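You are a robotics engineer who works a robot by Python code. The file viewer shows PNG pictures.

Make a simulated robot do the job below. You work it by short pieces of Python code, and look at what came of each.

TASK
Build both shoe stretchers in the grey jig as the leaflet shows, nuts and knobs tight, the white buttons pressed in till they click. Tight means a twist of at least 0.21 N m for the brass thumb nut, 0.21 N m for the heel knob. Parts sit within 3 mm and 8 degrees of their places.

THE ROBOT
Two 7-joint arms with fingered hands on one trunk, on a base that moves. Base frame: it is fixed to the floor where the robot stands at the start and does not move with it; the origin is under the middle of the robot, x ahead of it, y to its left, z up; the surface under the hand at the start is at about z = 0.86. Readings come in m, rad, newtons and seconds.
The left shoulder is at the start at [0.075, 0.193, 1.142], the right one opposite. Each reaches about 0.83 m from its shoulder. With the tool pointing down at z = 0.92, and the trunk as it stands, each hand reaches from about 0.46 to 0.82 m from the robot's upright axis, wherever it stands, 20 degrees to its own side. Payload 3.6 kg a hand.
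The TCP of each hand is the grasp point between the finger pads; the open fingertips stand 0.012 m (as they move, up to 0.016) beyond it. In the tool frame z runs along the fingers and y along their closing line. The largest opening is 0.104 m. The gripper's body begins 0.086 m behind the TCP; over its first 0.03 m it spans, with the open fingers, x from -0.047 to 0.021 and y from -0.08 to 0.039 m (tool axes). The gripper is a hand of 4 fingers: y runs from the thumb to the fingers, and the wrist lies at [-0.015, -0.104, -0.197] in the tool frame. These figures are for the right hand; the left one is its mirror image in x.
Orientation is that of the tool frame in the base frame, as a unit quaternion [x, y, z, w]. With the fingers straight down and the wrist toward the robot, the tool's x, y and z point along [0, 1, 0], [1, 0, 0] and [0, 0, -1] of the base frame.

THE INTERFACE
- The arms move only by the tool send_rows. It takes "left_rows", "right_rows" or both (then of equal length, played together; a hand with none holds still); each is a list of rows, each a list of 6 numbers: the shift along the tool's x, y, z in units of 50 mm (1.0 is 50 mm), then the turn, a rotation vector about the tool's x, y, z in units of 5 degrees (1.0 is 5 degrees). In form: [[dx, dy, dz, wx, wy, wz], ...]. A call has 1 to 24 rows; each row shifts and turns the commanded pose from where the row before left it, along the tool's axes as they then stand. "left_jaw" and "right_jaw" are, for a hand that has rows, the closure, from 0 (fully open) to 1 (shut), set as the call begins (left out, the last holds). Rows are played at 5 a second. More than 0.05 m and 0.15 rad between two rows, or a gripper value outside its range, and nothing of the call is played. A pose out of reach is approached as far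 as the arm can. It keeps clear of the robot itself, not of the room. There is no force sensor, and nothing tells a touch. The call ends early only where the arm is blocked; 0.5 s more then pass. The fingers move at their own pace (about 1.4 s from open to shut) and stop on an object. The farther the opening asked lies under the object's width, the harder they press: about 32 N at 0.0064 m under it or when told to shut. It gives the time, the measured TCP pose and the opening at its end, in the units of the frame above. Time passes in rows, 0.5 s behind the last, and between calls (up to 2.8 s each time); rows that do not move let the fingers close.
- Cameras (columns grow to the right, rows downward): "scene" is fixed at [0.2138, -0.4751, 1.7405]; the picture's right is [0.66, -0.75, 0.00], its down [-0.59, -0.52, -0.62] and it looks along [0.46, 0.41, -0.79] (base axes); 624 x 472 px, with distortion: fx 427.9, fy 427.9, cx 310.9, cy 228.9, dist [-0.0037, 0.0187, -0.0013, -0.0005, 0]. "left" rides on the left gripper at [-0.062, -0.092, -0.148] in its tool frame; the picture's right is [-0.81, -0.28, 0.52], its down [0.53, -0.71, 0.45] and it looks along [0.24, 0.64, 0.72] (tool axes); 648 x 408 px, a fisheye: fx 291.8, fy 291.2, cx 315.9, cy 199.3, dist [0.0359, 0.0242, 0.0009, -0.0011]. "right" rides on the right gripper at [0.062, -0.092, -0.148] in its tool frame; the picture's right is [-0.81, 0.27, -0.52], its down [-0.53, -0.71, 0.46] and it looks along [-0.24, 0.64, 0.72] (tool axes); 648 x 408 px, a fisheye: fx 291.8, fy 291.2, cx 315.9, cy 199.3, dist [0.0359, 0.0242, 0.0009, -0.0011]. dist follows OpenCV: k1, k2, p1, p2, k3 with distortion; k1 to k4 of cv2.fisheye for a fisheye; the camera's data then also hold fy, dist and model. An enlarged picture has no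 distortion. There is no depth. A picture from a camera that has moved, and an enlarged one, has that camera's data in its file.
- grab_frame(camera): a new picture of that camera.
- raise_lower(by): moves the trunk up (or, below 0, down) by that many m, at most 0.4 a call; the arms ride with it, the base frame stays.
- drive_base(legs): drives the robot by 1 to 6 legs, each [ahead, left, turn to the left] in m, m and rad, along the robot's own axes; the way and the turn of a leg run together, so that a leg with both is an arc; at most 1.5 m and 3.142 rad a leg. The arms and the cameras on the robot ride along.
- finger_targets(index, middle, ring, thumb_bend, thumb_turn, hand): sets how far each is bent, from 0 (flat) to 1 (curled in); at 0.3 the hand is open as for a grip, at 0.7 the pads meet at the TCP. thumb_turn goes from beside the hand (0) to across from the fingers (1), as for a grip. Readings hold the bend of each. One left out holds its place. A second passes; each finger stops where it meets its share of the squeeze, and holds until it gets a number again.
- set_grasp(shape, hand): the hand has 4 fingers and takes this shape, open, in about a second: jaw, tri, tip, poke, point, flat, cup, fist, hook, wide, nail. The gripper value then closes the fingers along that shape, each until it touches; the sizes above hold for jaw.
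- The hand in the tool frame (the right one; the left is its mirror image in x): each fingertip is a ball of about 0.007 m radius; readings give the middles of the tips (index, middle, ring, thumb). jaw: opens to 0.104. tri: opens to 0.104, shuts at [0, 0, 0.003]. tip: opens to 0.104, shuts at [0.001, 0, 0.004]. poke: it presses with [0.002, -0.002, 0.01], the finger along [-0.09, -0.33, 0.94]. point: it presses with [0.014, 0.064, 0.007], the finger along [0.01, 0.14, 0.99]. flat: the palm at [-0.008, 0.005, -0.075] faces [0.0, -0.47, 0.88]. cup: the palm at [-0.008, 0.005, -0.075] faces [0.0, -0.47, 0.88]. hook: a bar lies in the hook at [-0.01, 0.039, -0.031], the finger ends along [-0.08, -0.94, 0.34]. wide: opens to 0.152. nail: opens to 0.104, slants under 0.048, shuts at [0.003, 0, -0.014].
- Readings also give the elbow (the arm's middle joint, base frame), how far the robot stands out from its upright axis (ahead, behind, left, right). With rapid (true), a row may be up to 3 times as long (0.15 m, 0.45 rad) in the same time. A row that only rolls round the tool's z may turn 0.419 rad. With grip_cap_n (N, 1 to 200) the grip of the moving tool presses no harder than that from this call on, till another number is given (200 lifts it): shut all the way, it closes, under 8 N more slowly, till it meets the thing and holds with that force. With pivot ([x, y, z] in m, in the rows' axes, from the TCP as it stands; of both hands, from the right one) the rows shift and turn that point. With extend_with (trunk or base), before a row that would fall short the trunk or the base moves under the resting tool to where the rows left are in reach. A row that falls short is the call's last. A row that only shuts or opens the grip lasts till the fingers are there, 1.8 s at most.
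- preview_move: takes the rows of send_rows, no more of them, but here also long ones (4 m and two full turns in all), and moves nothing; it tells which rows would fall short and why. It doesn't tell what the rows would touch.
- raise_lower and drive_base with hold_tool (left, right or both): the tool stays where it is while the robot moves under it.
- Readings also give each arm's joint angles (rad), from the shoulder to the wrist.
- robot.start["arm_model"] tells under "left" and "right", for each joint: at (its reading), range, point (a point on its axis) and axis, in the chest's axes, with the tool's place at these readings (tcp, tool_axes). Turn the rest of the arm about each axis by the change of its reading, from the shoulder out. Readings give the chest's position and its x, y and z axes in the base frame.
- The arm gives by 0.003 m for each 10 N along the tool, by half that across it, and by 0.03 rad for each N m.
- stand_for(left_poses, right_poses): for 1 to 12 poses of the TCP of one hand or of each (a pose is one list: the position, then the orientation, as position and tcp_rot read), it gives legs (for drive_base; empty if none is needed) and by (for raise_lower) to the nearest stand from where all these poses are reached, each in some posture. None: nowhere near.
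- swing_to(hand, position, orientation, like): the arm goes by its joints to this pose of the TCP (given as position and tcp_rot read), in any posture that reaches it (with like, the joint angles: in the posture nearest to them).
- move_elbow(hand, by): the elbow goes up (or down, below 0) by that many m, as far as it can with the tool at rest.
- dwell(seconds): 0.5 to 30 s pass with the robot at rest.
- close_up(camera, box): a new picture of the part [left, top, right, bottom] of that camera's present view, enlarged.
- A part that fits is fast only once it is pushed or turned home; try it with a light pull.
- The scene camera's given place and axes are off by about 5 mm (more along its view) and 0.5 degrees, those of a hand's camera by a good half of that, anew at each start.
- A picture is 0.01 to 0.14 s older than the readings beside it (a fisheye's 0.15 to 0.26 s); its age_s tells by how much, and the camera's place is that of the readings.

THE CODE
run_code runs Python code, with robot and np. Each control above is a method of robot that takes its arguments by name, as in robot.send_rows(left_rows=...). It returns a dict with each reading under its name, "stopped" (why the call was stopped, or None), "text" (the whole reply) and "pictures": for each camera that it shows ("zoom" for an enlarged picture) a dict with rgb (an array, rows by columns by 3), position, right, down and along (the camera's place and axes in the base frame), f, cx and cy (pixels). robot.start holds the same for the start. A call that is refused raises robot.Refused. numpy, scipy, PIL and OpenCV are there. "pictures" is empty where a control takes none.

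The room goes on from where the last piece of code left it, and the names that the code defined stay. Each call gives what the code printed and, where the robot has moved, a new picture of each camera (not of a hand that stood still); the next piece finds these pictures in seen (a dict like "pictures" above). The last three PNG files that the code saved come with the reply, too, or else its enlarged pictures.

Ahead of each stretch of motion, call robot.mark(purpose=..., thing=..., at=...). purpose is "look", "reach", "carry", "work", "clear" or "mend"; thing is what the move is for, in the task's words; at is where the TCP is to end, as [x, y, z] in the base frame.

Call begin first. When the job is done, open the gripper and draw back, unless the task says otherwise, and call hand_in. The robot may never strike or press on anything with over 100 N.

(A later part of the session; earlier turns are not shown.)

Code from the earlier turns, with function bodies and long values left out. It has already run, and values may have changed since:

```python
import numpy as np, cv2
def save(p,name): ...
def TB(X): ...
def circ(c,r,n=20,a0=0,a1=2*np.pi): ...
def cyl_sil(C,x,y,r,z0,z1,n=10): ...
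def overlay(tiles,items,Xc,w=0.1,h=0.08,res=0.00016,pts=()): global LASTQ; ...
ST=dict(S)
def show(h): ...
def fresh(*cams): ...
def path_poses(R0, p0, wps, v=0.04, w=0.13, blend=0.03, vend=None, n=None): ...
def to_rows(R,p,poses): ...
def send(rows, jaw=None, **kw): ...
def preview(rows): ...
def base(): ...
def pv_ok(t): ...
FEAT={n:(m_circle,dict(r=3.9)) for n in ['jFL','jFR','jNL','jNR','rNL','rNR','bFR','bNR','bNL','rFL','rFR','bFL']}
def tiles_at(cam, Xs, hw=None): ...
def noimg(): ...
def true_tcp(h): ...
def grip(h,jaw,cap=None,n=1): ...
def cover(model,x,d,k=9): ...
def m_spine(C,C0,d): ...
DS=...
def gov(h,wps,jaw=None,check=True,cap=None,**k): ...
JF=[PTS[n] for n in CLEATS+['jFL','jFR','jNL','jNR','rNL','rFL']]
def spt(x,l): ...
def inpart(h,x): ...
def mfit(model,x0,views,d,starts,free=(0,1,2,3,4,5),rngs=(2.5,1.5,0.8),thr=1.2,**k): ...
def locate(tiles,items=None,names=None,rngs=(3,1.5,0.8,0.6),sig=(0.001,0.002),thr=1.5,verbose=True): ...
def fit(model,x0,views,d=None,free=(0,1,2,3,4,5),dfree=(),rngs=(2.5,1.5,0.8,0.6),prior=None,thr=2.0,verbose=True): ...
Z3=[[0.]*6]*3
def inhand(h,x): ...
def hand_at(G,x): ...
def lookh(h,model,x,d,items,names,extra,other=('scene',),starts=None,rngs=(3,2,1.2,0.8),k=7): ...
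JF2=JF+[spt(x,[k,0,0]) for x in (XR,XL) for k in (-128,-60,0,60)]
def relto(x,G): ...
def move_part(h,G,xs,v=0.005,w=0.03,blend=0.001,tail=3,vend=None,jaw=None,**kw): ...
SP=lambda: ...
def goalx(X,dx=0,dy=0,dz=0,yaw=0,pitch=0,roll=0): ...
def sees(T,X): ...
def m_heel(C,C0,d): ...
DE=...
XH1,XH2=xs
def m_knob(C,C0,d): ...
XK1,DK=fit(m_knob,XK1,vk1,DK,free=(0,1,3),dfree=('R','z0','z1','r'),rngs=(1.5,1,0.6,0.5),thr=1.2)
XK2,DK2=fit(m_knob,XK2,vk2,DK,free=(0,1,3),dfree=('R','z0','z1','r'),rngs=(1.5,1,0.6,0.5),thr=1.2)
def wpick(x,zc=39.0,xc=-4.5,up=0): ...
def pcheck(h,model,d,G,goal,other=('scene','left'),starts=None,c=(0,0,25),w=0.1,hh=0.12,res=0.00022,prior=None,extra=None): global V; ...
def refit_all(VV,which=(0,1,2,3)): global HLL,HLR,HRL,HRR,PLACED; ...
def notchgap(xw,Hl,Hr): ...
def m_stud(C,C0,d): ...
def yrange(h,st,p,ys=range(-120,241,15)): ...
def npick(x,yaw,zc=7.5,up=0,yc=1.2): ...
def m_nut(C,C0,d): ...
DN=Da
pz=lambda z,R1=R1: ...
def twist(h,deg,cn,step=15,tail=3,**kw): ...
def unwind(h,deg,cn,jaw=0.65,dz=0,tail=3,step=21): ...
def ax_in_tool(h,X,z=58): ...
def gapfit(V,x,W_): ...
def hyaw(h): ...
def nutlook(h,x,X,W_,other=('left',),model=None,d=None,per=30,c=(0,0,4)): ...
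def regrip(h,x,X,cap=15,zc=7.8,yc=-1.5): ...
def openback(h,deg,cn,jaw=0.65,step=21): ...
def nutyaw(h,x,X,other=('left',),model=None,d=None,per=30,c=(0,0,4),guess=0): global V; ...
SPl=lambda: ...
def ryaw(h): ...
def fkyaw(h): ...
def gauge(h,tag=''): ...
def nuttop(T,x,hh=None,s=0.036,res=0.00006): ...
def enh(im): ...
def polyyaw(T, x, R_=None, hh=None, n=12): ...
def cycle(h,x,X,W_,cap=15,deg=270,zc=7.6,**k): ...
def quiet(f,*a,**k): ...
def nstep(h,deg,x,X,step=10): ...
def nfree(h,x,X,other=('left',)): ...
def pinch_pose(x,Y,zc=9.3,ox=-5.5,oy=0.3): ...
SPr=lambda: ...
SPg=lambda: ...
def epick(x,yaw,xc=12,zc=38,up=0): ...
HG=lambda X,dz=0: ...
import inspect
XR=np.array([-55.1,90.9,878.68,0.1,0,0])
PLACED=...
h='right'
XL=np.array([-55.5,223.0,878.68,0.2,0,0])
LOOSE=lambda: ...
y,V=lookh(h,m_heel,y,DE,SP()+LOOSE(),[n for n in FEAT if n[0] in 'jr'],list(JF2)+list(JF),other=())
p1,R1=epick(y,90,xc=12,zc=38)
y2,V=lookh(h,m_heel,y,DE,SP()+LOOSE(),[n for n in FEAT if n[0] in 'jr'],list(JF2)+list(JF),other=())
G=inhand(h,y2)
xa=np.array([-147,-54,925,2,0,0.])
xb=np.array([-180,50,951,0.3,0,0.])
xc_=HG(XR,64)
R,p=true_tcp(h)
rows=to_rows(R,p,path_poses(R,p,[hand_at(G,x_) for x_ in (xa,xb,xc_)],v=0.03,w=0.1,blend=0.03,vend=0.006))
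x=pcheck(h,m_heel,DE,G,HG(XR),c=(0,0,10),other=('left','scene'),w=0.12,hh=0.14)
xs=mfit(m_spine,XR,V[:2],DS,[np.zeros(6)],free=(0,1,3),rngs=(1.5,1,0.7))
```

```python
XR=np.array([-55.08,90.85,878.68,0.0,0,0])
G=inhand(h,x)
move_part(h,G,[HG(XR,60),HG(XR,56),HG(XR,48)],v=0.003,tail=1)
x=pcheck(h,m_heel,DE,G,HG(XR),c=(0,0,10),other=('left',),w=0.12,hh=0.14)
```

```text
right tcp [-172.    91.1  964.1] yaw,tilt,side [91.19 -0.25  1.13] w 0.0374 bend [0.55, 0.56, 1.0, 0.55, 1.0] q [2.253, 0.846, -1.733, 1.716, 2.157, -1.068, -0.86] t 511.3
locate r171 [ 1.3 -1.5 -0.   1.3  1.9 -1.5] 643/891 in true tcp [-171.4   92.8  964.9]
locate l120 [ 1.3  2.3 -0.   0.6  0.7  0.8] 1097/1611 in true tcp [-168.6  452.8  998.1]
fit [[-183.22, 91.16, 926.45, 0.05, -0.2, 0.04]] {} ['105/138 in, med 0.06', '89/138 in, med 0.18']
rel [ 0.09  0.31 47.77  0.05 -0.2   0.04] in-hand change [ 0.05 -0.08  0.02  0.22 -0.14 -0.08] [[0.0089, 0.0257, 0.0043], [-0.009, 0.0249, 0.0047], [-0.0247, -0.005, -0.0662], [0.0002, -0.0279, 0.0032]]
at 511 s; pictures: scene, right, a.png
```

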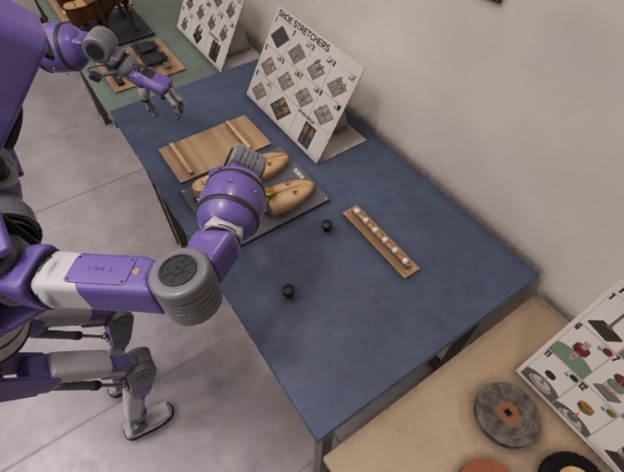

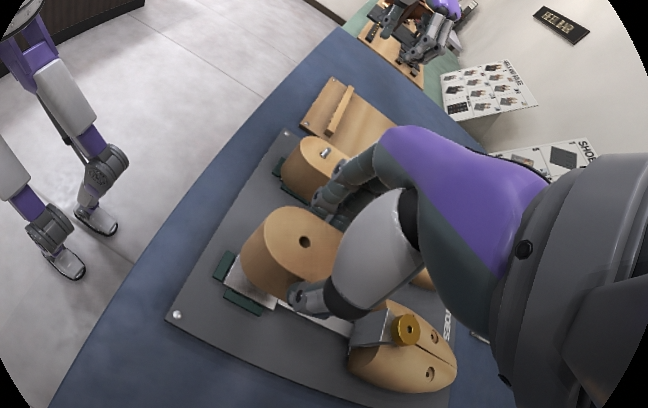

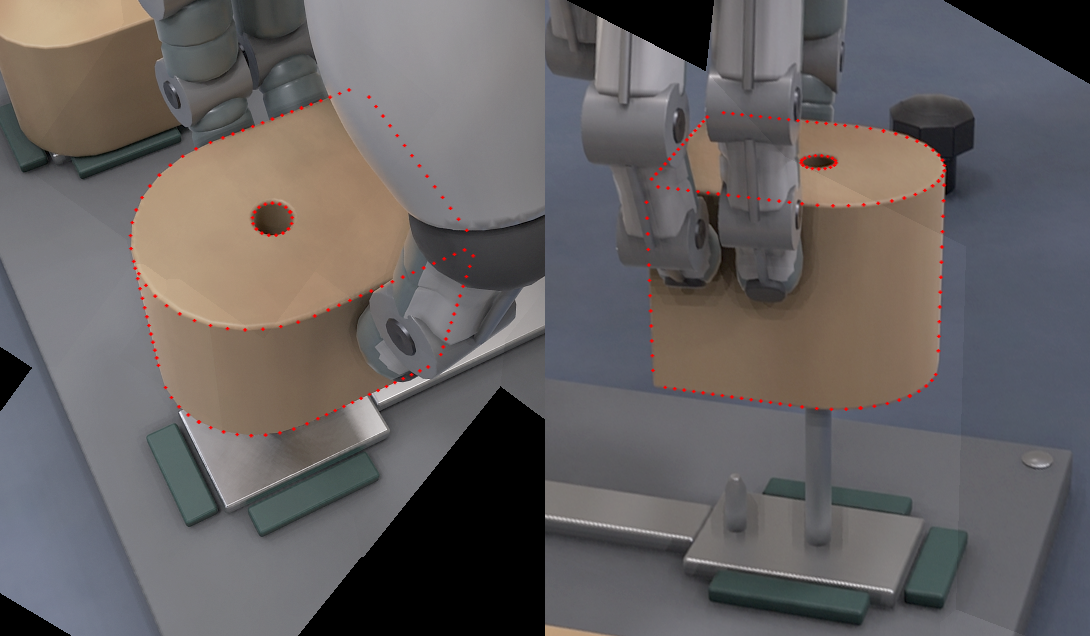

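```python
G=inhand(h,x)
move_part(h,G,[HG(XR,18),HG(XR,8)],v=0.006,vend=0.003,tail=0)
x=pcheck(h,m_heel,DE,G,HG(XR),c=(0,0,20),other=('left',),w=0.12,hh=0.14)
r_=relto(x,HG(XR))
if abs(r_[2]-8)<2 and max(abs(r_[4]),abs(r_[5]))<1.5:
    G=inhand(h,x)
    move_part(h,G,[HG(XR,-0.8)],v=0.004,vend=0.002,tail=2)
    x=pcheck(h,m_heel,DE,G,HG(XR),c=(0,0,20),other=('left',),w=0.12,hh=0.14)
```

```text
right tcp [-170.9   91.2  924.3] yaw,tilt,side [91.19 -0.25  1.13] w 0.0374 bend [0.55, 0.56, 1.0, 0.55, 1.0] q [2.185, 0.843, -1.77, 1.714, 2.122, -0.997, -0.901] t 513.5
locate r172 [ 0.7 -0.1  0.   0.1  3.5 -0.8] 613/870 in true tcp [-171.2   92.7  924.8]
locate l121 [ 1.6  2.4  0.4  1.1 -0.2  1.3] 1055/1504 in true tcp [-168.4  452.6  997.7]
fit [[-183.01, 90.93, 886.43, 0.25, -0.19, -0.03]] {} ['90/138 in, med 0.09', '101/138 in, med 0.15']
rel [ 0.3   0.08  7.75  0.25 -0.19 -0.03] in-hand change [-0.04 -0.14  0.06  0.23  0.06 -0.13] [[0.0089, 0.0257, 0.0043], [-0.009, 0.0249, 0.0047], [-0.0247, -0.005, -0.0662], [0.0002, -0.0279, 0.0032]]
right tcp [-170.4   92.1  916.7] yaw,tilt,side [90.5   0.05  1.51] w 0.0374 bend [0.55, 0.56, 1.0, 0.55, 1.0] q [2.168, 0.843, -1.77, 1.709, 2.119, -0.984, -0.902] t 514.8
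locate r173 [ 1.  -0.5 -0.6  0.7  1.5 -1.4] 568/787 in true tcp [-171.1   92.9  917.1]
locate l122 [1.4 2.3 0.4 1.2 0.3 1.3] 1075/1511 in true tcp [-168.5  452.6  997.9]
fit [[-183.02, 91.37, 878.78, -0.15, -0.12, 0.02]] {} ['95/138 in, med 0.09', '104/138 in, med 0.16']
rel [ 0.29  0.52  0.1  -0.15 -0.12  0.02] in-hand change [ 0.22  0.   -0.02  0.12 -0.38 -0.1 ] [[0.0089, 0.0257, 0.0043], [-0.009, 0.0249, 0.0047], [-0.0247, -0.005, -0.0662], [0.0002, -0.0279, 0.0032]]
at 515 s; pictures: scene, right, a.png
```

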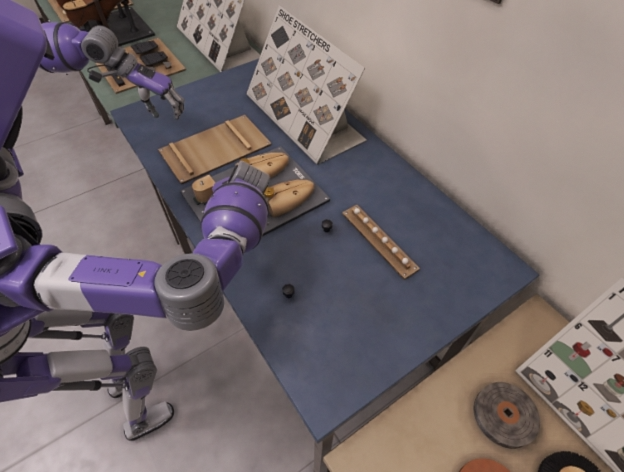

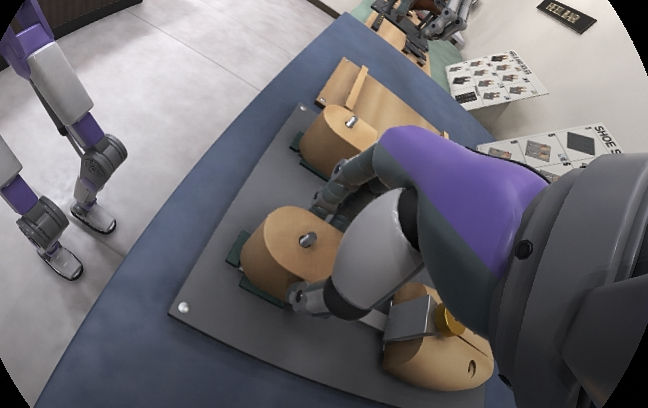

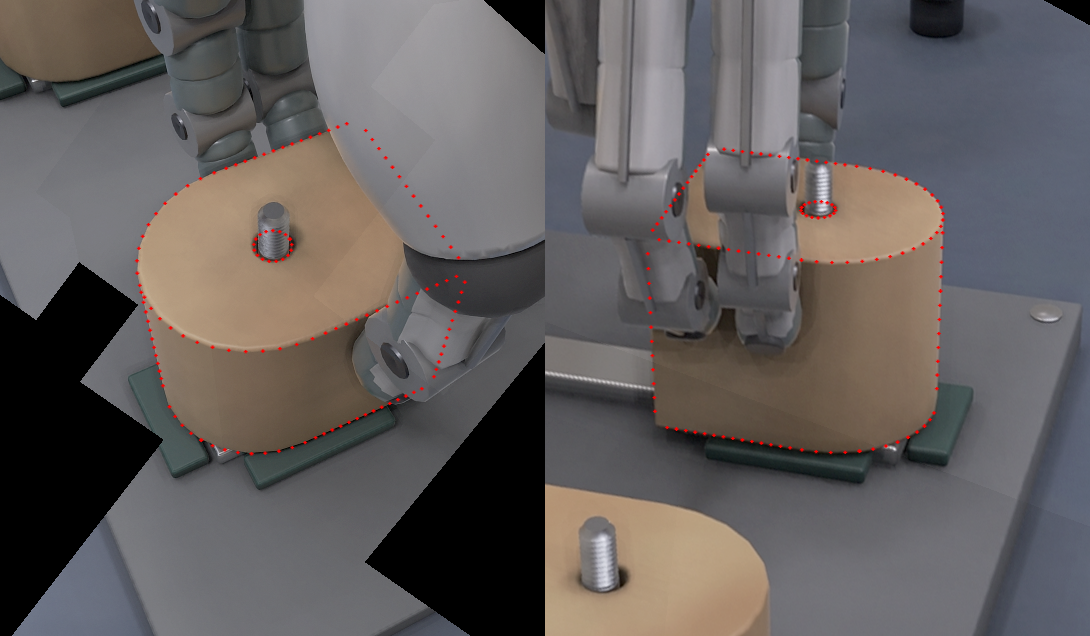

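```python
ER=np.array([-183.1,91.2,878.68,-0.1,0,0]); PLACED.append((m_heel,ER,DE))
print(DK,DN); noimg()
```

```text
{'R': np.float64(14.900635521560465), 'z0': np.float64(15.746902996503842), 'z1': np.float64(26.581429314234427), 'r': np.float64(8.941673874251281)} {'R': 13.95, 'h': np.float64(13.576418650881928), 'z0': np.float64(3.155780524272223), 'r': np.float64(3.346607601339178)}
at 515 s; pictures: z.png
```

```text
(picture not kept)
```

```python
st=tuple(base()); print(st)
for nm,X in (('K1',XK1),('K2',XK2),('HL',HG(XL,47.1)),('HR',HG(XR,47.1))):
    for dz in (21,60):
        p=spt(X,[0,0,dz]); print(nm,dz,np.round(TB(p)*1000),yrange(h,st,p))
fresh(h,'scene','left')
ims=[]
for X in (XK1,XK2):
    for cam in ('right','left','scene'):
        T=tiles_at(cam,list(cover(m_knob,X,DK,4)))
        if T: ims.append(overlay(T,[],spt(X,[0,0,15]),0.05,0.05,0.00014))
print(len(ims))
save(np.hstack(ims),'a.png')
```

```text
(np.float64(-660.6102292994192), np.float64(195.2469588622796), np.float64(0.13335090124250287))
K1 21 [-154. -157.  883.] [-145, 180]
K1 60 [-154. -157.  922.] [-140, 180]
K2 21 [ 32. -49. 883.] [-85, 60]
K2 60 [ 32. -49. 922.] [-85, 60]
HL 21 [-184.  223.  947.] [-115, 230]
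HL 60 [-184.  223.  986.] [-115, 225]
HR 21 [-183.   91.  947.] [-115, 230]
HR 60 [-183.   91.  986.] [-120, 225]
3
at 515 s; pictures: a.png
```

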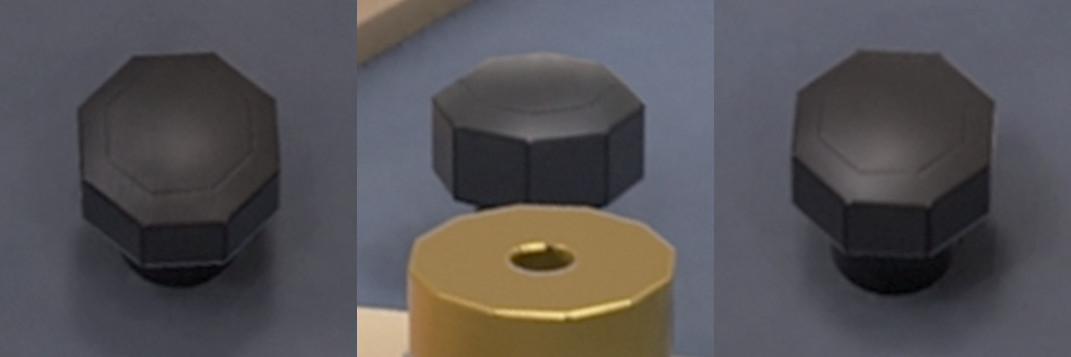

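```python
robot.mark(purpose='clear',thing='heel block',at=[float(v) for v in true_tcp(h)[1]+[0,0,0.04]])
grip(h,1-0.052/0.104,n=2)
def kpick(x,yaw,zc=21.3,up=0,yc=-0.6): return npick(x,yaw,zc=zc,up=up,yc=yc)
robot.mark(purpose='reach',thing='heel knob',at=[float(v) for v in kpick(XK1,110.5)[0]])
p1,R1=kpick(XK1,110.5,up=24)
R0,p0=true_tcp(h)
pa=p0+[0,0,0.048]; pb=np.array([*(p1[:2]+0.15*(p0[:2]-p1[:2])),0.952])
rows=to_rows(R0,p0,path_poses(R0,p0,[(pa,R0),(pb,R1),(p1,R1)],v=0.04,w=0.14,blend=0.025))+Z3[:1]
assert pv_ok(preview({h:rows}))
send({h:rows}); fresh(h); show(h)
LOOSE=lambda: [(m_knob,XK2,DK)]
y,V=lookh(h,m_knob,XK1,DK,SP()+LOOSE(),[n for n in FEAT if n[0] in 'jr'],list(JF2)+list(JF),other=(),k=4)
print(y-XK1)
save(np.hstack([overlay(v,[(m_knob,y,DK)],spt(y,[0,0,15]),0.07,0.07,0.00012) for v in V]),'a.png')
```

```text
right tcp [-171.9   91.2  916.7] yaw,tilt,side [90.62  0.05  1.51] w 0.0513 bend [0.5, 0.5, 0.95, 0.5, 1.0] q [2.166, 0.846, -1.77, 1.71, 2.119, -0.984, -0.904] t 516.4
[[0.0093, 0.033, 0.0047], [-0.0088, 0.0332, 0.0041], [-0.0245, -0.007, -0.0556], [0.0002, -0.0338, 0.0034]]
right tcp [-153.9 -154.6  910.7] yaw,tilt,side [110.59   0.01   0.11] w 0.0513 bend [0.5, 0.5, 0.95, 0.5, 1.0] q [2.093, 0.99, -1.7, 1.073, 2.251, -1.642, -1.859] t 519.0
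locate r175 [-0.1  0.3  1.3  1.4  0.4  0.4] 437/670 in true tcp [-153.2 -153.8  910.5]
fit [[-154.69, -156.68, 861.8, 20.92, 2.04, 1.12]] {} ['104/134 in, med 0.12']
[-1.0062  0.0171  0.002   0.4062  2.0359  1.1201]
at 519 s; pictures: scene, right, a.png
```

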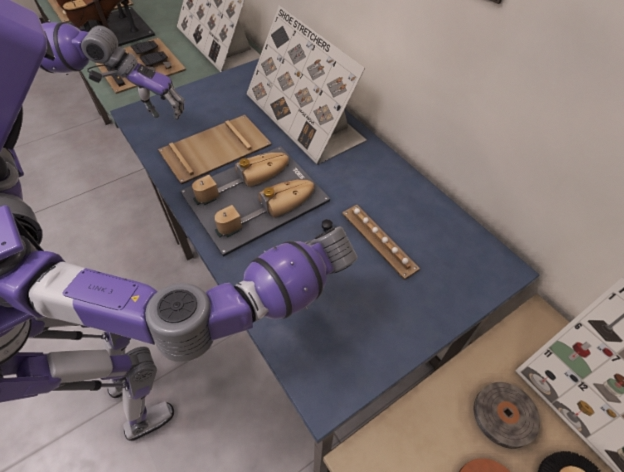

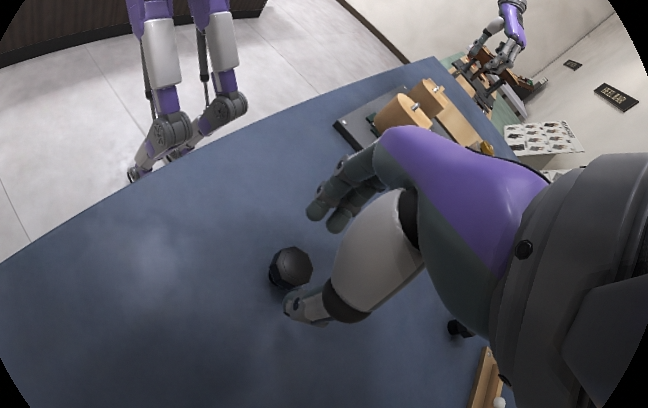

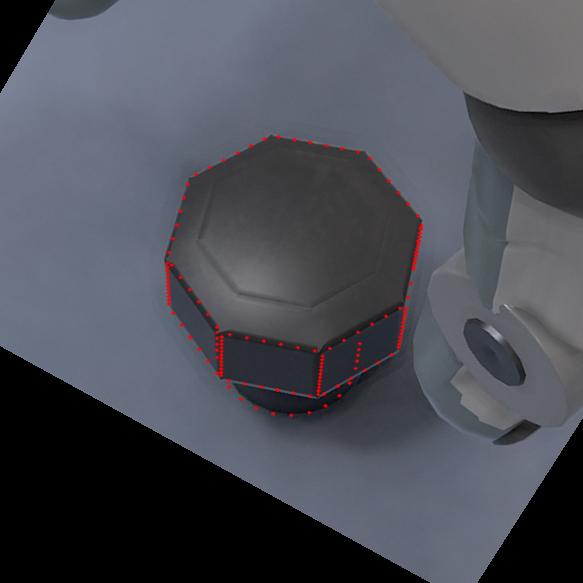

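```python
y=mfit(m_knob,np.r_[y[:2],861.8,y[3],0,0],V,DK,[np.zeros(6)],free=(0,1,3),rngs=(1.5,1,0.7)); print(y)
p1,R1=kpick(y,y[3]+90)
gov(h,[(p1+[0,0,0.008],R1),(p1,R1)],v=0.008,vend=0.003,jaw=1-0.040/0.104,blend=0.002)
y1,V=lookh(h,m_knob,y,DK,SP()+LOOSE(),[n for n in FEAT if n[0] in 'jr'],list(JF2)+list(JF),other=(),k=4)
print(inpart(h,np.r_[y[:6]]))
R,p=true_tcp(h); print('knob in tool',np.round(R.T@(spt(y,[0,0,21.3])-p)*1000,1))
save(np.hstack([overlay(v,[(m_knob,y,DK)],spt(y,[0,0,15]),0.07,0.07,0.00012) for v in V]),'a.png')
```

```text
fit [[-153.89, -156.88, 861.8, 18.35, 0.0, 0.0]] {} ['123/146 in, med 0.10']
[-153.8878 -156.8809  861.8      18.3457    0.        0.    ]
right tcp [-152.6 -158.1  886.7] yaw,tilt,side [108.53  -0.47  -0.21] w 0.0397 bend [0.55, 0.55, 0.95, 0.55, 1.0] q [2.04, 0.998, -1.693, 1.072, 2.243, -1.583, -1.866] t 520.2
locate r176 [ 1.2 -1.1 -0.7  4.8  2.1  2.5] 472/779 in true tcp [-152.4 -156.5  887.9]
fit [[-154.21, -155.47, 859.71, 20.72, -0.08, 1.33]] {} ['120/146 in, med 0.07']
[[ -7.4  27.   21.7]
 [ 10.4  26.8  21.9]
 [ 26.2  -6.6  80.7]
 [  2.  -28.3  23.1]]
knob in tool [1.6 0.1 4.8]
at 520 s; pictures: scene, right, a.png
```

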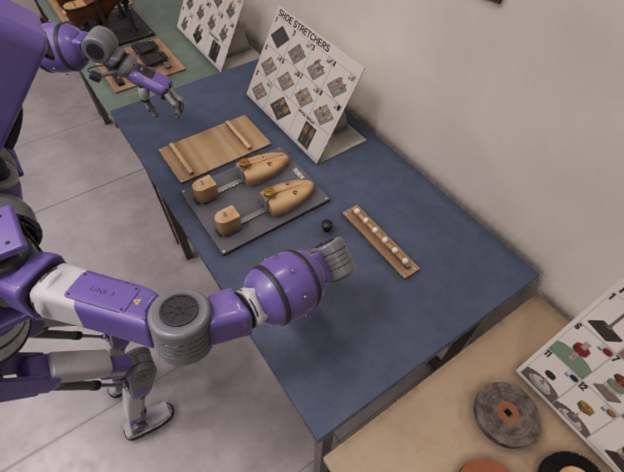

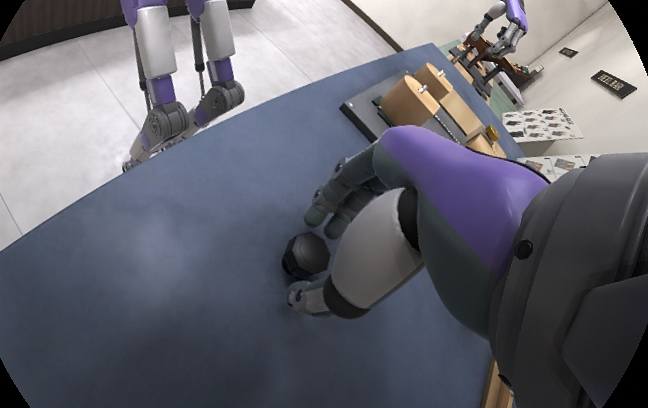

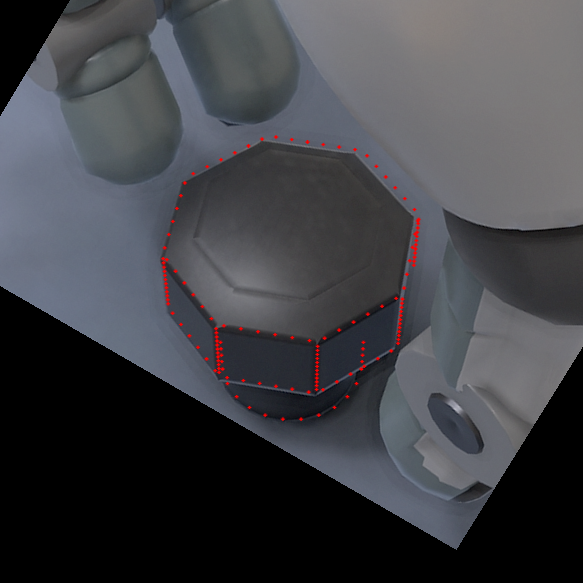

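```python
y=mfit(m_knob,np.r_[y[:2],861.8,20.6,0,0],V,DK,[np.zeros(6)],free=(0,1,3),rngs=(1.0,0.7)); print(y)
p1,R1=kpick(y,y[3]+90,zc=21.0)
R,p=true_tcp(h); rows=to_rows(R,p,[(p1,R1)]); print(rows)
send({h:rows+[[0.]*6]*7},{h:1.0},grip_cap_n=15); fresh(h); show(h); print(ST[h+'_fingertips'])
y1,V=lookh(h,m_knob,y,DK,SP()+LOOSE(),[n for n in FEAT if n[0] in 'jr'],list(JF2)+list(JF),other=(),k=4)
print(inpart(h,y1))
R,p=true_tcp(h); print('knob in tool',np.round(R.T@(spt(y1,[0,0,21.3])-p)*1000,1))
save(np.hstack([overlay(v,[(m_knob,y1,DK)],spt(y1,[0,0,15]),0.07,0.07,0.00012) for v in V]),'a.png')
```

```text
fit [[-154.51, -157.34, 861.8, 20.8, 0.0, 0.0]] {} ['98/146 in, med 0.18']
[-154.5115 -157.3407  861.8      20.8007    0.        0.    ]
[[0.04670062623227383, 0.00929024726187524, 0.029740211165632257, -0.01924649203700875, 0.017656155096610865, -0.46566821895378163]]
right tcp [-155.6 -158.5  884.4] yaw,tilt,side [110.47  -0.11   0.12] w 0.0235 bend [0.61, 0.61, 1.0, 0.61, 1.0] q [2.035, 0.988, -1.691, 1.054, 2.241, -1.611, -1.897] t 522.0
[[0.0085, 0.0179, 0.0037], [-0.0075, 0.02, 0.0043], [-0.0243, -0.0075, -0.0634], [0.0, -0.0181, 0.0031]]
locate r177 [ 0.6 -0.1  0.7  1.2 -1.2 -1.2] 423/740 in true tcp [-154.9 -157.9  884.9]
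fit [[-154.37, -154.36, 858.75, 19.57, 2.19, -1.26]] {} ['85/146 in, med 0.16']
[[-11.4  14.1  22.4]
 [  4.6  16.4  22.4]
 [ 19.5 -12.2  90.1]
 [ -2.3 -21.8  22.6]]
knob in tool [-2.6  3.6  4.9]
at 522 s; pictures: scene, right, a.png
```

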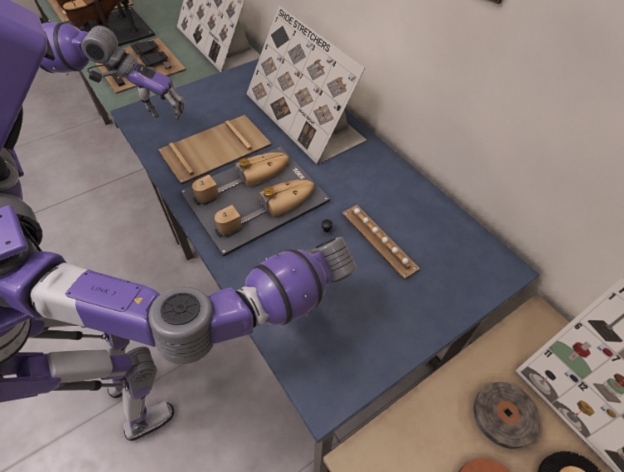

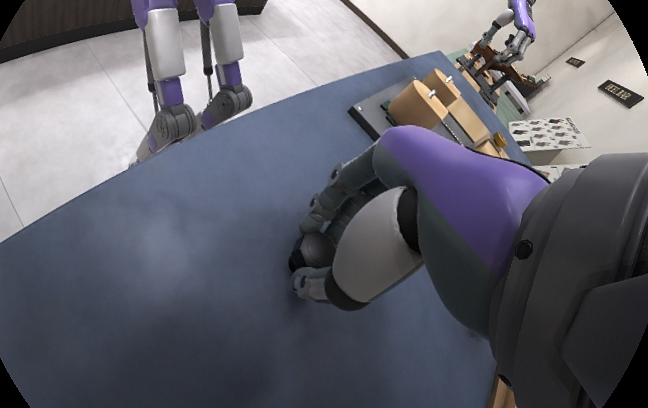

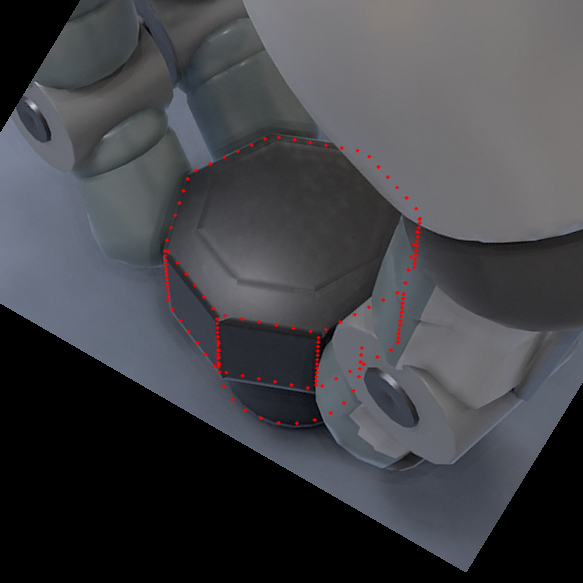

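```python
y1=mfit(m_knob,np.r_[y[:2],861.8,20.6,0,0],V,DK,[np.r_[dx,dy,0,dw,0,0] for dx in (-1,1) for dy in (-1,1) for dw in (-5,0,5)],free=(0,1,3,4,5),rngs=(2,1.5,1.0,0.7),prior=[3,3,3,5,3,3]); print(y1)
print(inpart(h,y1))
R,p=true_tcp(h); print('knob in tool',np.round(R.T@(spt(y1,[0,0,21.3])-p)*1000,1))
save(np.hstack([overlay(v,it,spt(y1,[0,0,15]),0.06,0.06,0.00008) for v in V for it in ([],[(m_knob,y1,DK)])]),'a.png')
```

```text
fit [[-154.48, -156.85, 861.8, 18.66, 2.1, -1.84]] {} ['90/146 in, med 0.15']
[-154.4848 -156.8472  861.8      18.6649    2.1017   -1.8408]
[[-10.5  16.1  19.6]
 [  5.4  18.7  19.6]
 [ 20.8 -10.3  87. ]
 [ -0.9 -19.6  19.4]]
knob in tool [-1.6  1.5  1.9]
at 522 s; pictures: a.png
```

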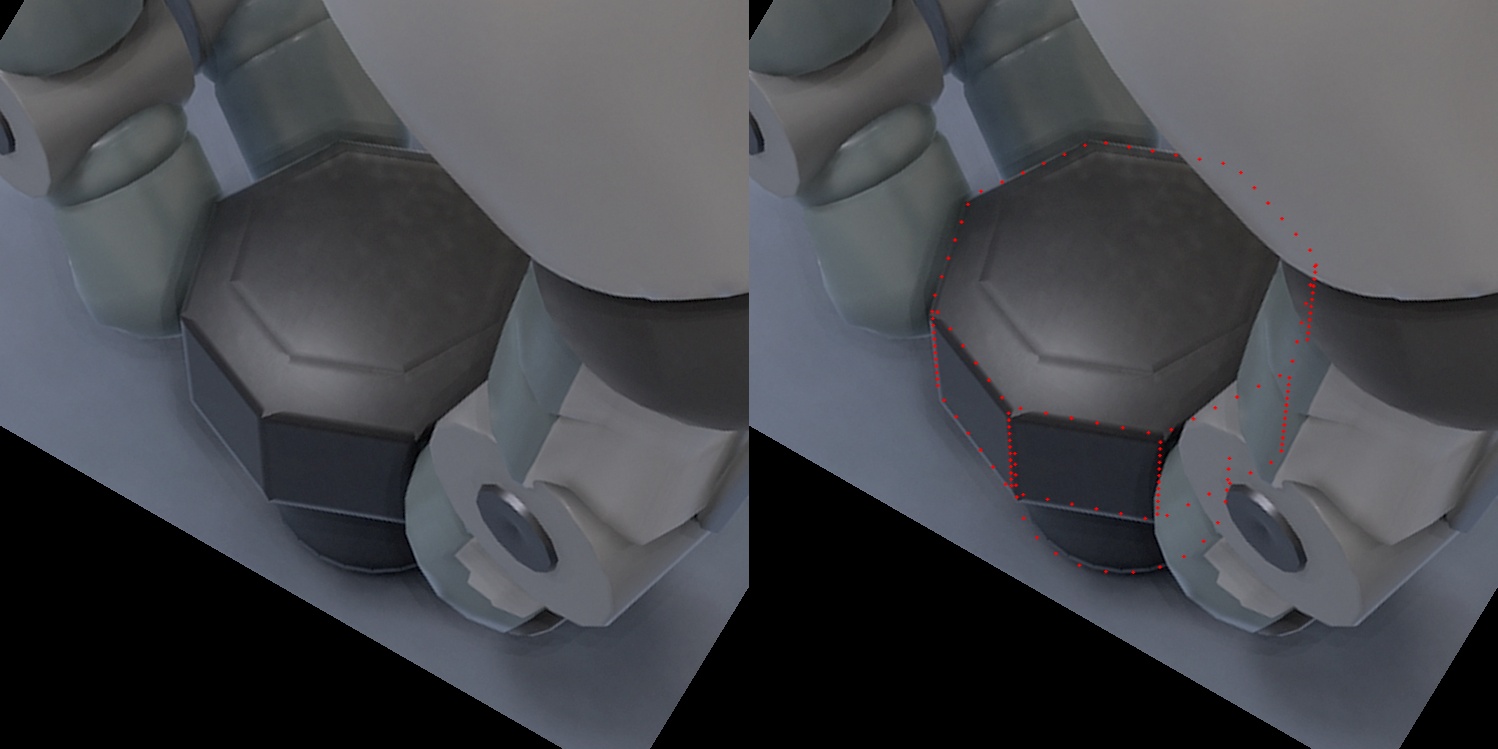

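```python
G=inhand(h,y1)
def KG(X,dz,yaw): return goalx(X,dx=DS['sx'],dz=dz,yaw=yaw)
robot.mark(purpose='carry',thing='heel knob',at=[float(v) for v in hand_at(G,KG(XR,52,98))[0]])
xa=np.array([-156,-150,915,22,0,0.]); xb=np.array([-180,55,953,90,0,0.]); xc_=KG(XR,63,98)
R,p=true_tcp(h); rows=to_rows(R,p,path_poses(R,p,[hand_at(G,x_) for x_ in (xa,xb,xc_)],v=0.035,w=0.14,blend=0.03,vend=0.006))
assert pv_ok(preview({h:rows}))
move_part(h,G,[xa,xb,xc_],v=0.035,w=0.14,blend=0.03,vend=0.006,tail=3)
x=pcheck(h,m_knob,DK,G,KG(XR,47.1,98),c=(0,0,8),other=('left','scene'),w=0.07,hh=0.08,res=0.00012,starts=[np.r_[0,0,dz,dw,0,0] for dz in (-1,1) for dw in (-5,0,5)])
```

```text
right tcp [-183.3   90.6  965.2] yaw,tilt,side [-170.19    1.7    -1.88] w 0.0235 bend [0.61, 0.61, 1.0, 0.61, 1.0] q [2.278, 0.358, -1.819, 1.232, 2.251, -1.958, -2.412] t 525.5
locate r178 [ 0.1 -0.6  1.4  1.1  0.   0.1] 306/462 in true tcp [-182.9   90.8  964.6]
locate l123 [1.5 2.2 0.6 1.2 0.1 1.5] 1175/1635 in true tcp [-168.3  452.4  997.9]
fit [[-185.04, 92.57, 941.86, 98.79, -2.03, 1.7]] {} ['91/146 in, med 0.11', '78/146 in, med 0.26', '52/152 in, med 0.26']
rel [ 1.95  1.47 16.08  0.79 -2.03  1.7 ] in-hand change [ 0.54  0.25  0.3   0.79 -2.18  1.71] [[0.0085, 0.0179, 0.0037], [-0.0075, 0.02, 0.0043], [-0.0252, -0.0037, -0.067], [0.0, -0.0181, 0.0031]]
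at 526 s; pictures: scene, right, a.png
```

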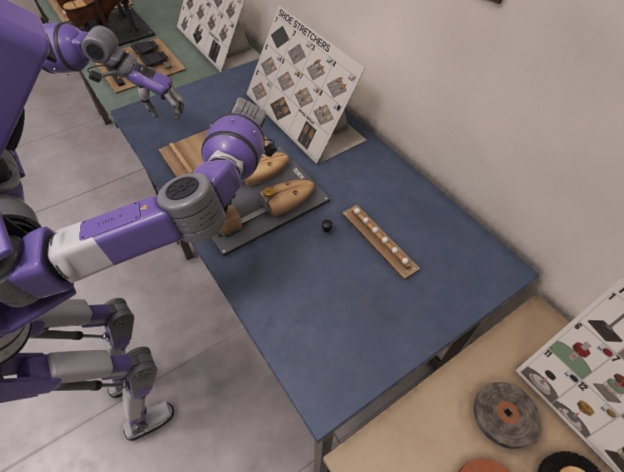

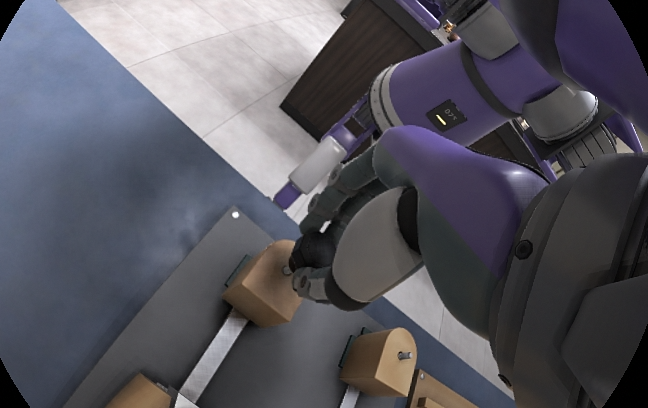

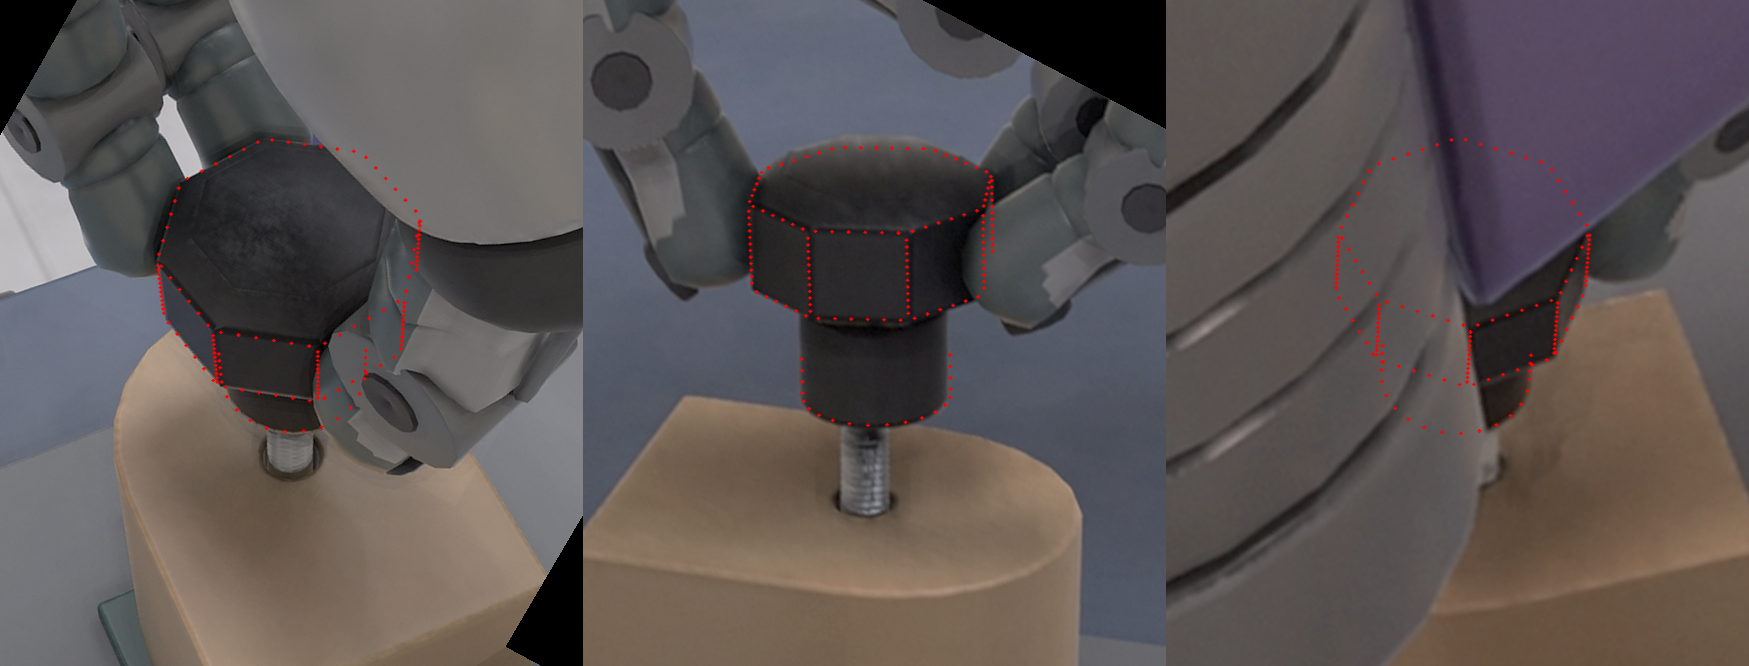

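```python
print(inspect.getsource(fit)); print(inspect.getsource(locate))
xs=mfit(m_stud,HG(XR),V[:2],{'z0':48},[np.zeros(6)],free=(0,1),rngs=(1.5,1,0.7)); print(xs,HG(XR))
save(np.hstack([overlay(v,[(m_stud,xs,{'z0':48}),(m_heel,ER,DE)],spt(xs,[0,0,55]),0.05,0.05,0.00008) for v in V[:2]]),'a.png')
```

```text
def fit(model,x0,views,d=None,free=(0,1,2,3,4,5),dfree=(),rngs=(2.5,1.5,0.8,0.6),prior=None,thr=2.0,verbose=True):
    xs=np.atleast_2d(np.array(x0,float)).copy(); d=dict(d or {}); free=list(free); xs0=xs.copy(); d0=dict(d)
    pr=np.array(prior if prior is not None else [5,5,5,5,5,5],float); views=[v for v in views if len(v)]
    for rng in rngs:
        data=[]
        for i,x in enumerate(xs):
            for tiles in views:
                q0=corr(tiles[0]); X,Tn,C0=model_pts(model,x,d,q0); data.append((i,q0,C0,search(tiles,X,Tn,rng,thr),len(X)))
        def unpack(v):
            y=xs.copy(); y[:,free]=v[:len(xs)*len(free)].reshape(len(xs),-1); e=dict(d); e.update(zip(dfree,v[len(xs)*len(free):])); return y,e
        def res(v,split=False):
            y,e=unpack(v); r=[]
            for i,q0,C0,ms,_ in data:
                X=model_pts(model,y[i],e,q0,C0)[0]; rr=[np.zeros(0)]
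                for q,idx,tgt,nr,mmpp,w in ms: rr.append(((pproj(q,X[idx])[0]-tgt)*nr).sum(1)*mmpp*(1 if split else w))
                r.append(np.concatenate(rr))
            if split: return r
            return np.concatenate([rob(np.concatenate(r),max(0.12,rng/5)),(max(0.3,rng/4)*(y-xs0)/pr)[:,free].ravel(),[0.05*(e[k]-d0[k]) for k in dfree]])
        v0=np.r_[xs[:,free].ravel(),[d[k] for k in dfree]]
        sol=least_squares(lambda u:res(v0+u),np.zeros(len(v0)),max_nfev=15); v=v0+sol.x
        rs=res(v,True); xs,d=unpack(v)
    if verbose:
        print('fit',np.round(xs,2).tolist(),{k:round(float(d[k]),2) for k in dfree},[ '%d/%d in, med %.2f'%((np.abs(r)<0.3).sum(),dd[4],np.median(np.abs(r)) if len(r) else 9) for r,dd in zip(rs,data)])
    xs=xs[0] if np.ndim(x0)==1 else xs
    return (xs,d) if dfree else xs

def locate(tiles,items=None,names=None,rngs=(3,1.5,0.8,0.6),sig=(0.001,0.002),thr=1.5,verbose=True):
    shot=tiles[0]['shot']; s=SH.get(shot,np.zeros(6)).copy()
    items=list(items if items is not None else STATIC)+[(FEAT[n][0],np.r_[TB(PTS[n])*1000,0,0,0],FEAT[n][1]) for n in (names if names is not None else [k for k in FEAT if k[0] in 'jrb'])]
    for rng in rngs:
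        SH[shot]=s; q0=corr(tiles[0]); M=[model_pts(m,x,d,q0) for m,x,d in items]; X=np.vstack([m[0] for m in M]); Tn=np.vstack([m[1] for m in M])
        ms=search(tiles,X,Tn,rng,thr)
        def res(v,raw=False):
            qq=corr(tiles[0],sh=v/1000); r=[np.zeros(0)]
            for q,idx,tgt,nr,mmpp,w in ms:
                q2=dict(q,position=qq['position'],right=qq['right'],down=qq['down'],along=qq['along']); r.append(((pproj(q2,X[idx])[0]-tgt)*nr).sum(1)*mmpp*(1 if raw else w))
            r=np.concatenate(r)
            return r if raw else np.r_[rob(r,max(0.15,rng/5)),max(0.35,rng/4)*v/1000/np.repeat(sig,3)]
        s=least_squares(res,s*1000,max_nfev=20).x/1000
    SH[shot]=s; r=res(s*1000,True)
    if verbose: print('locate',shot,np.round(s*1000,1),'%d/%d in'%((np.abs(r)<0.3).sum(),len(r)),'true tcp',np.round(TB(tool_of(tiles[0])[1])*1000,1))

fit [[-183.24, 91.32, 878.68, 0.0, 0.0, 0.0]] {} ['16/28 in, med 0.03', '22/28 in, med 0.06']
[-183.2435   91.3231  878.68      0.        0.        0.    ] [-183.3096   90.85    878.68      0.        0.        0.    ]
at 526 s; pictures: a.png
```

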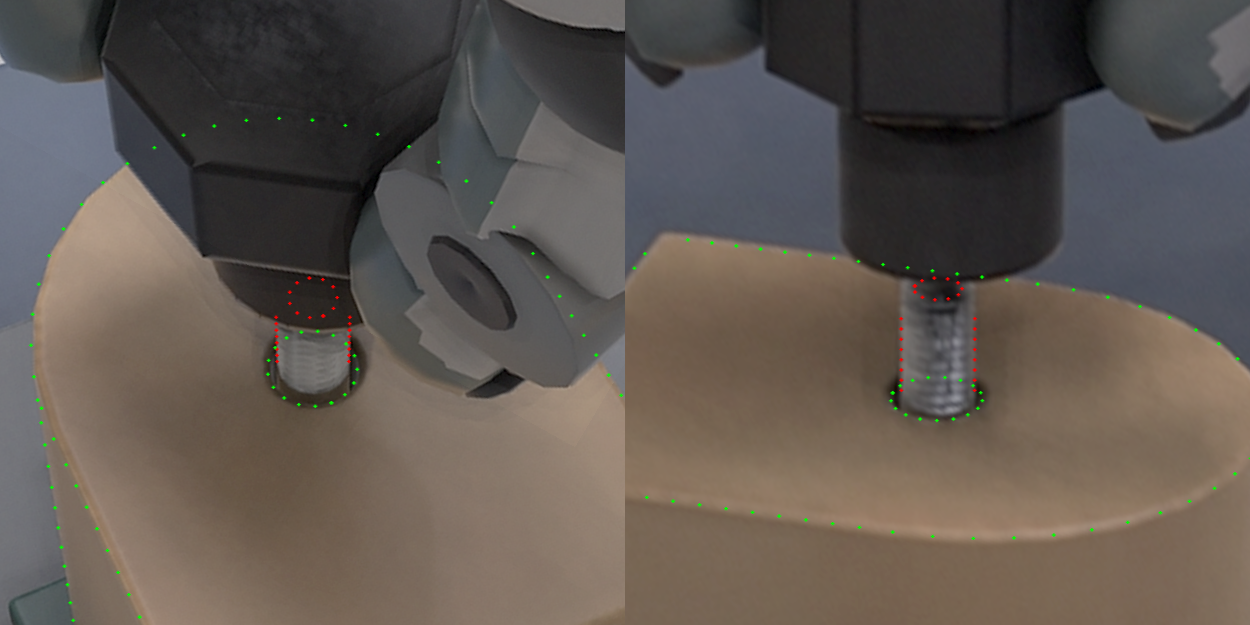

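```python
TL_=tiles_at('left',[spt(HG(XL),[0,0,55]),spt(HG(XR),[0,0,58])]+list(JF2)); locate(TL_,SP(),[n for n in FEAT if n[0] in 'jr'],rngs=(2.5,1.5,0.8,0.6))
TR_=tiles_at('right',[spt(HG(XL),[0,0,55]),spt(HG(XR),[0,0,58])]+list(JF2)); locate(TR_,SP(),[n for n in FEAT if n[0] in 'jr'],rngs=(2.5,1.5,0.8,0.6))
ims=[overlay(T,it,spt(X,[0,0,54]),0.025,0.025,0.00005) for T,X in ((TL_,HG(XL)),(TR_,HG(XL)),(TL_,xs)) for it in ([],[(m_stud,X,{'z0':48})])]
save(np.vstack([np.hstack(ims[0::2]),np.hstack(ims[1::2])]),'a.png')
```

```text
locate l123 [1.4 2.2 0.6 1.3 0.3 1.3] 1144/1608 in true tcp [-168.2  452.4  997.8]
locate r178 [ 0.2 -0.6  1.4  1.1 -0.4  0.3] 339/491 in true tcp [-182.9   90.8  964.6]
at 526 s; pictures: a.png
```

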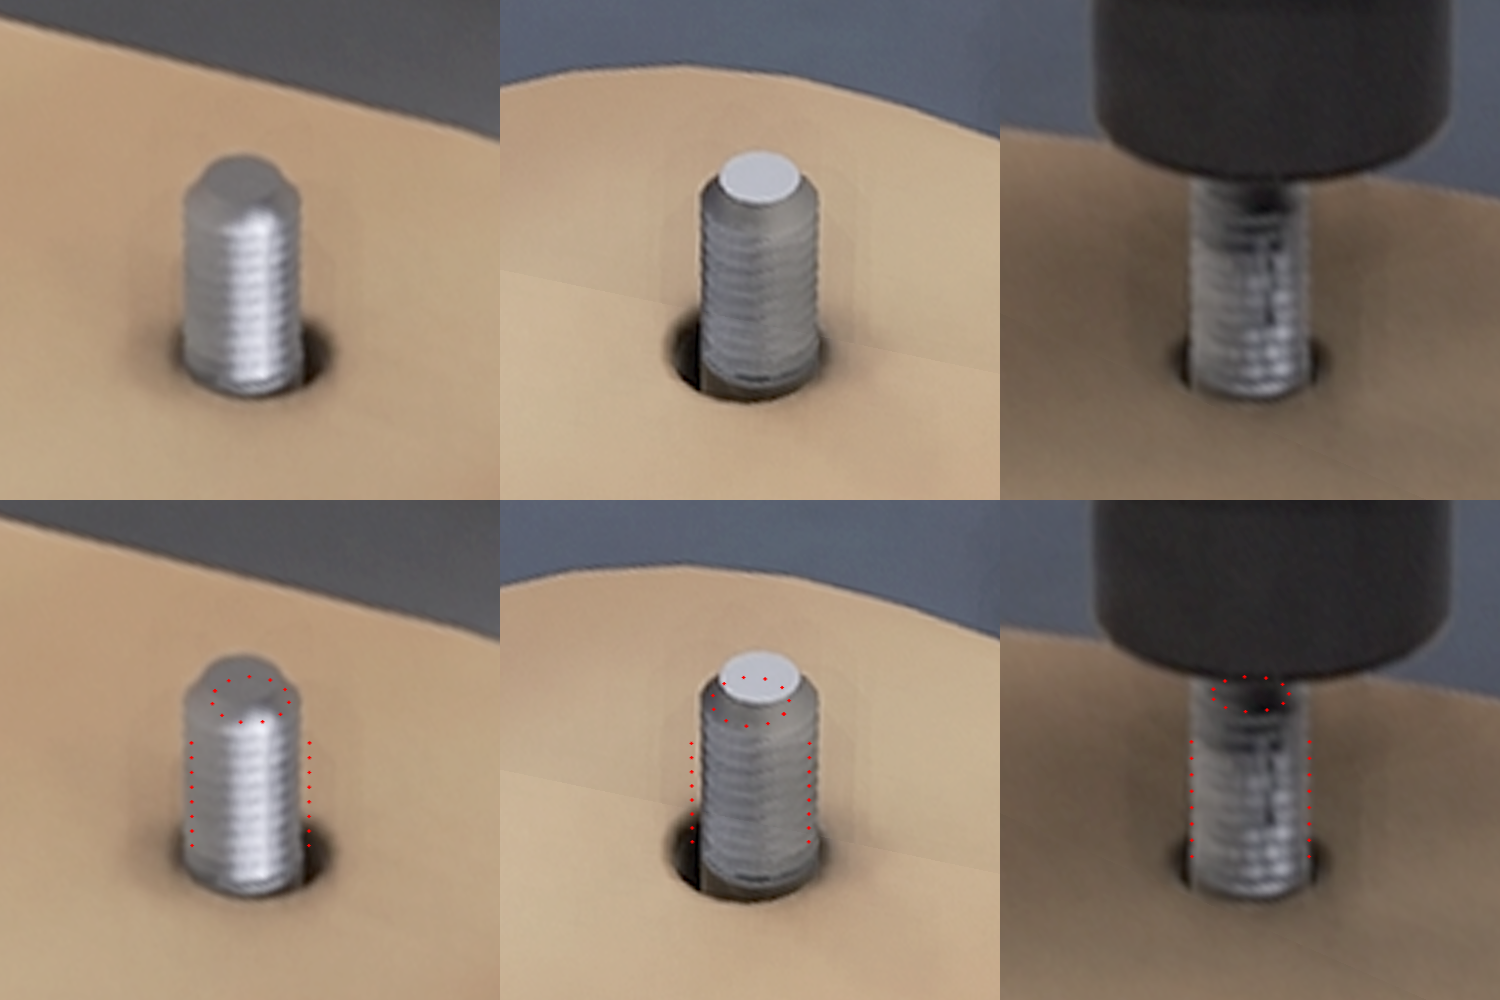

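```python
def m_hstud(C,C0,d): return cyl_sil(C,0,0,2.95,d.get('z0',48),56.5,8)+[circ([0,0,58.7],1.95,12)]
x,DK2=fit(m_knob,x,V[:2],DK,dfree=('R','z0','z1','r'),rngs=(0.8,0.6,0.5),thr=1.2)
SR=np.array([-183.25,91.3,878.68,0,0,0])
def KG(S,dz,yaw): return goalx(S,dz=dz,yaw=yaw)
x=fit(m_knob,x,V[:2],DK,rngs=(0.8,0.6,0.5),thr=1.2)
G=inhand(h,x); print(np.round(G[0],3),np.round(G[1]*1000,1))
move_part(h,G,[KG(SR,60.5,98)],v=0.002,w=0.02,tail=3)
x=pcheck(h,m_knob,DK,G,KG(SR,47.1,0),c=(0,0,8),other=('left',),w=0.07,hh=0.08,res=0.00012)
```

```text
fit [[-184.7, 92.67, 941.52, 98.35, -1.63, 0.55]] {'R': 14.96, 'z0': 16.03, 'z1': 27.49, 'r': 8.69} ['93/146 in, med 0.12', '106/146 in, med 0.09']
fit [[-185.05, 92.91, 941.65, 98.16, -2.48, 1.26]] {} ['99/146 in, med 0.09', '89/146 in, med 0.17']
[[-1.    -0.029  0.012]
 [-0.029  1.     0.009]
 [-0.012  0.009 -1.   ]] [-1.7  1.1 23.1]
right tcp [-181.5   87.8  963. ] yaw,tilt,side [-170.22    0.4     0.26] w 0.0234 bend [0.61, 0.61, 1.0, 0.62, 1.0] q [2.285, 0.353, -1.827, 1.251, 2.227, -1.948, -2.388] t 527.1
locate r179 [ 1.2  0.4  0.1  1.9 -1.3  0.5] 318/457 in true tcp [-181.5   89.1  962.8]
locate l124 [1.5 2.4 0.7 1.4 0.2 1.3] 1169/1620 in true tcp [-168.2  452.5  997.7]
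fit [[-182.9, 90.02, 939.8, 98.02, 0.85, -0.21]] {} ['84/146 in, med 0.16', '99/146 in, med 0.16']
rel [ 0.35 -1.28 14.02 98.02  0.85 -0.21] in-hand change [-0.42 -0.04  0.06 -0.18  1.21 -0.21] [[0.0085, 0.0179, 0.0037], [-0.0091, 0.0204, 0.0035], [-0.0252, -0.0037, -0.067], [0.0, -0.0181, 0.0031]]
at 527 s; pictures: scene, a.png
```

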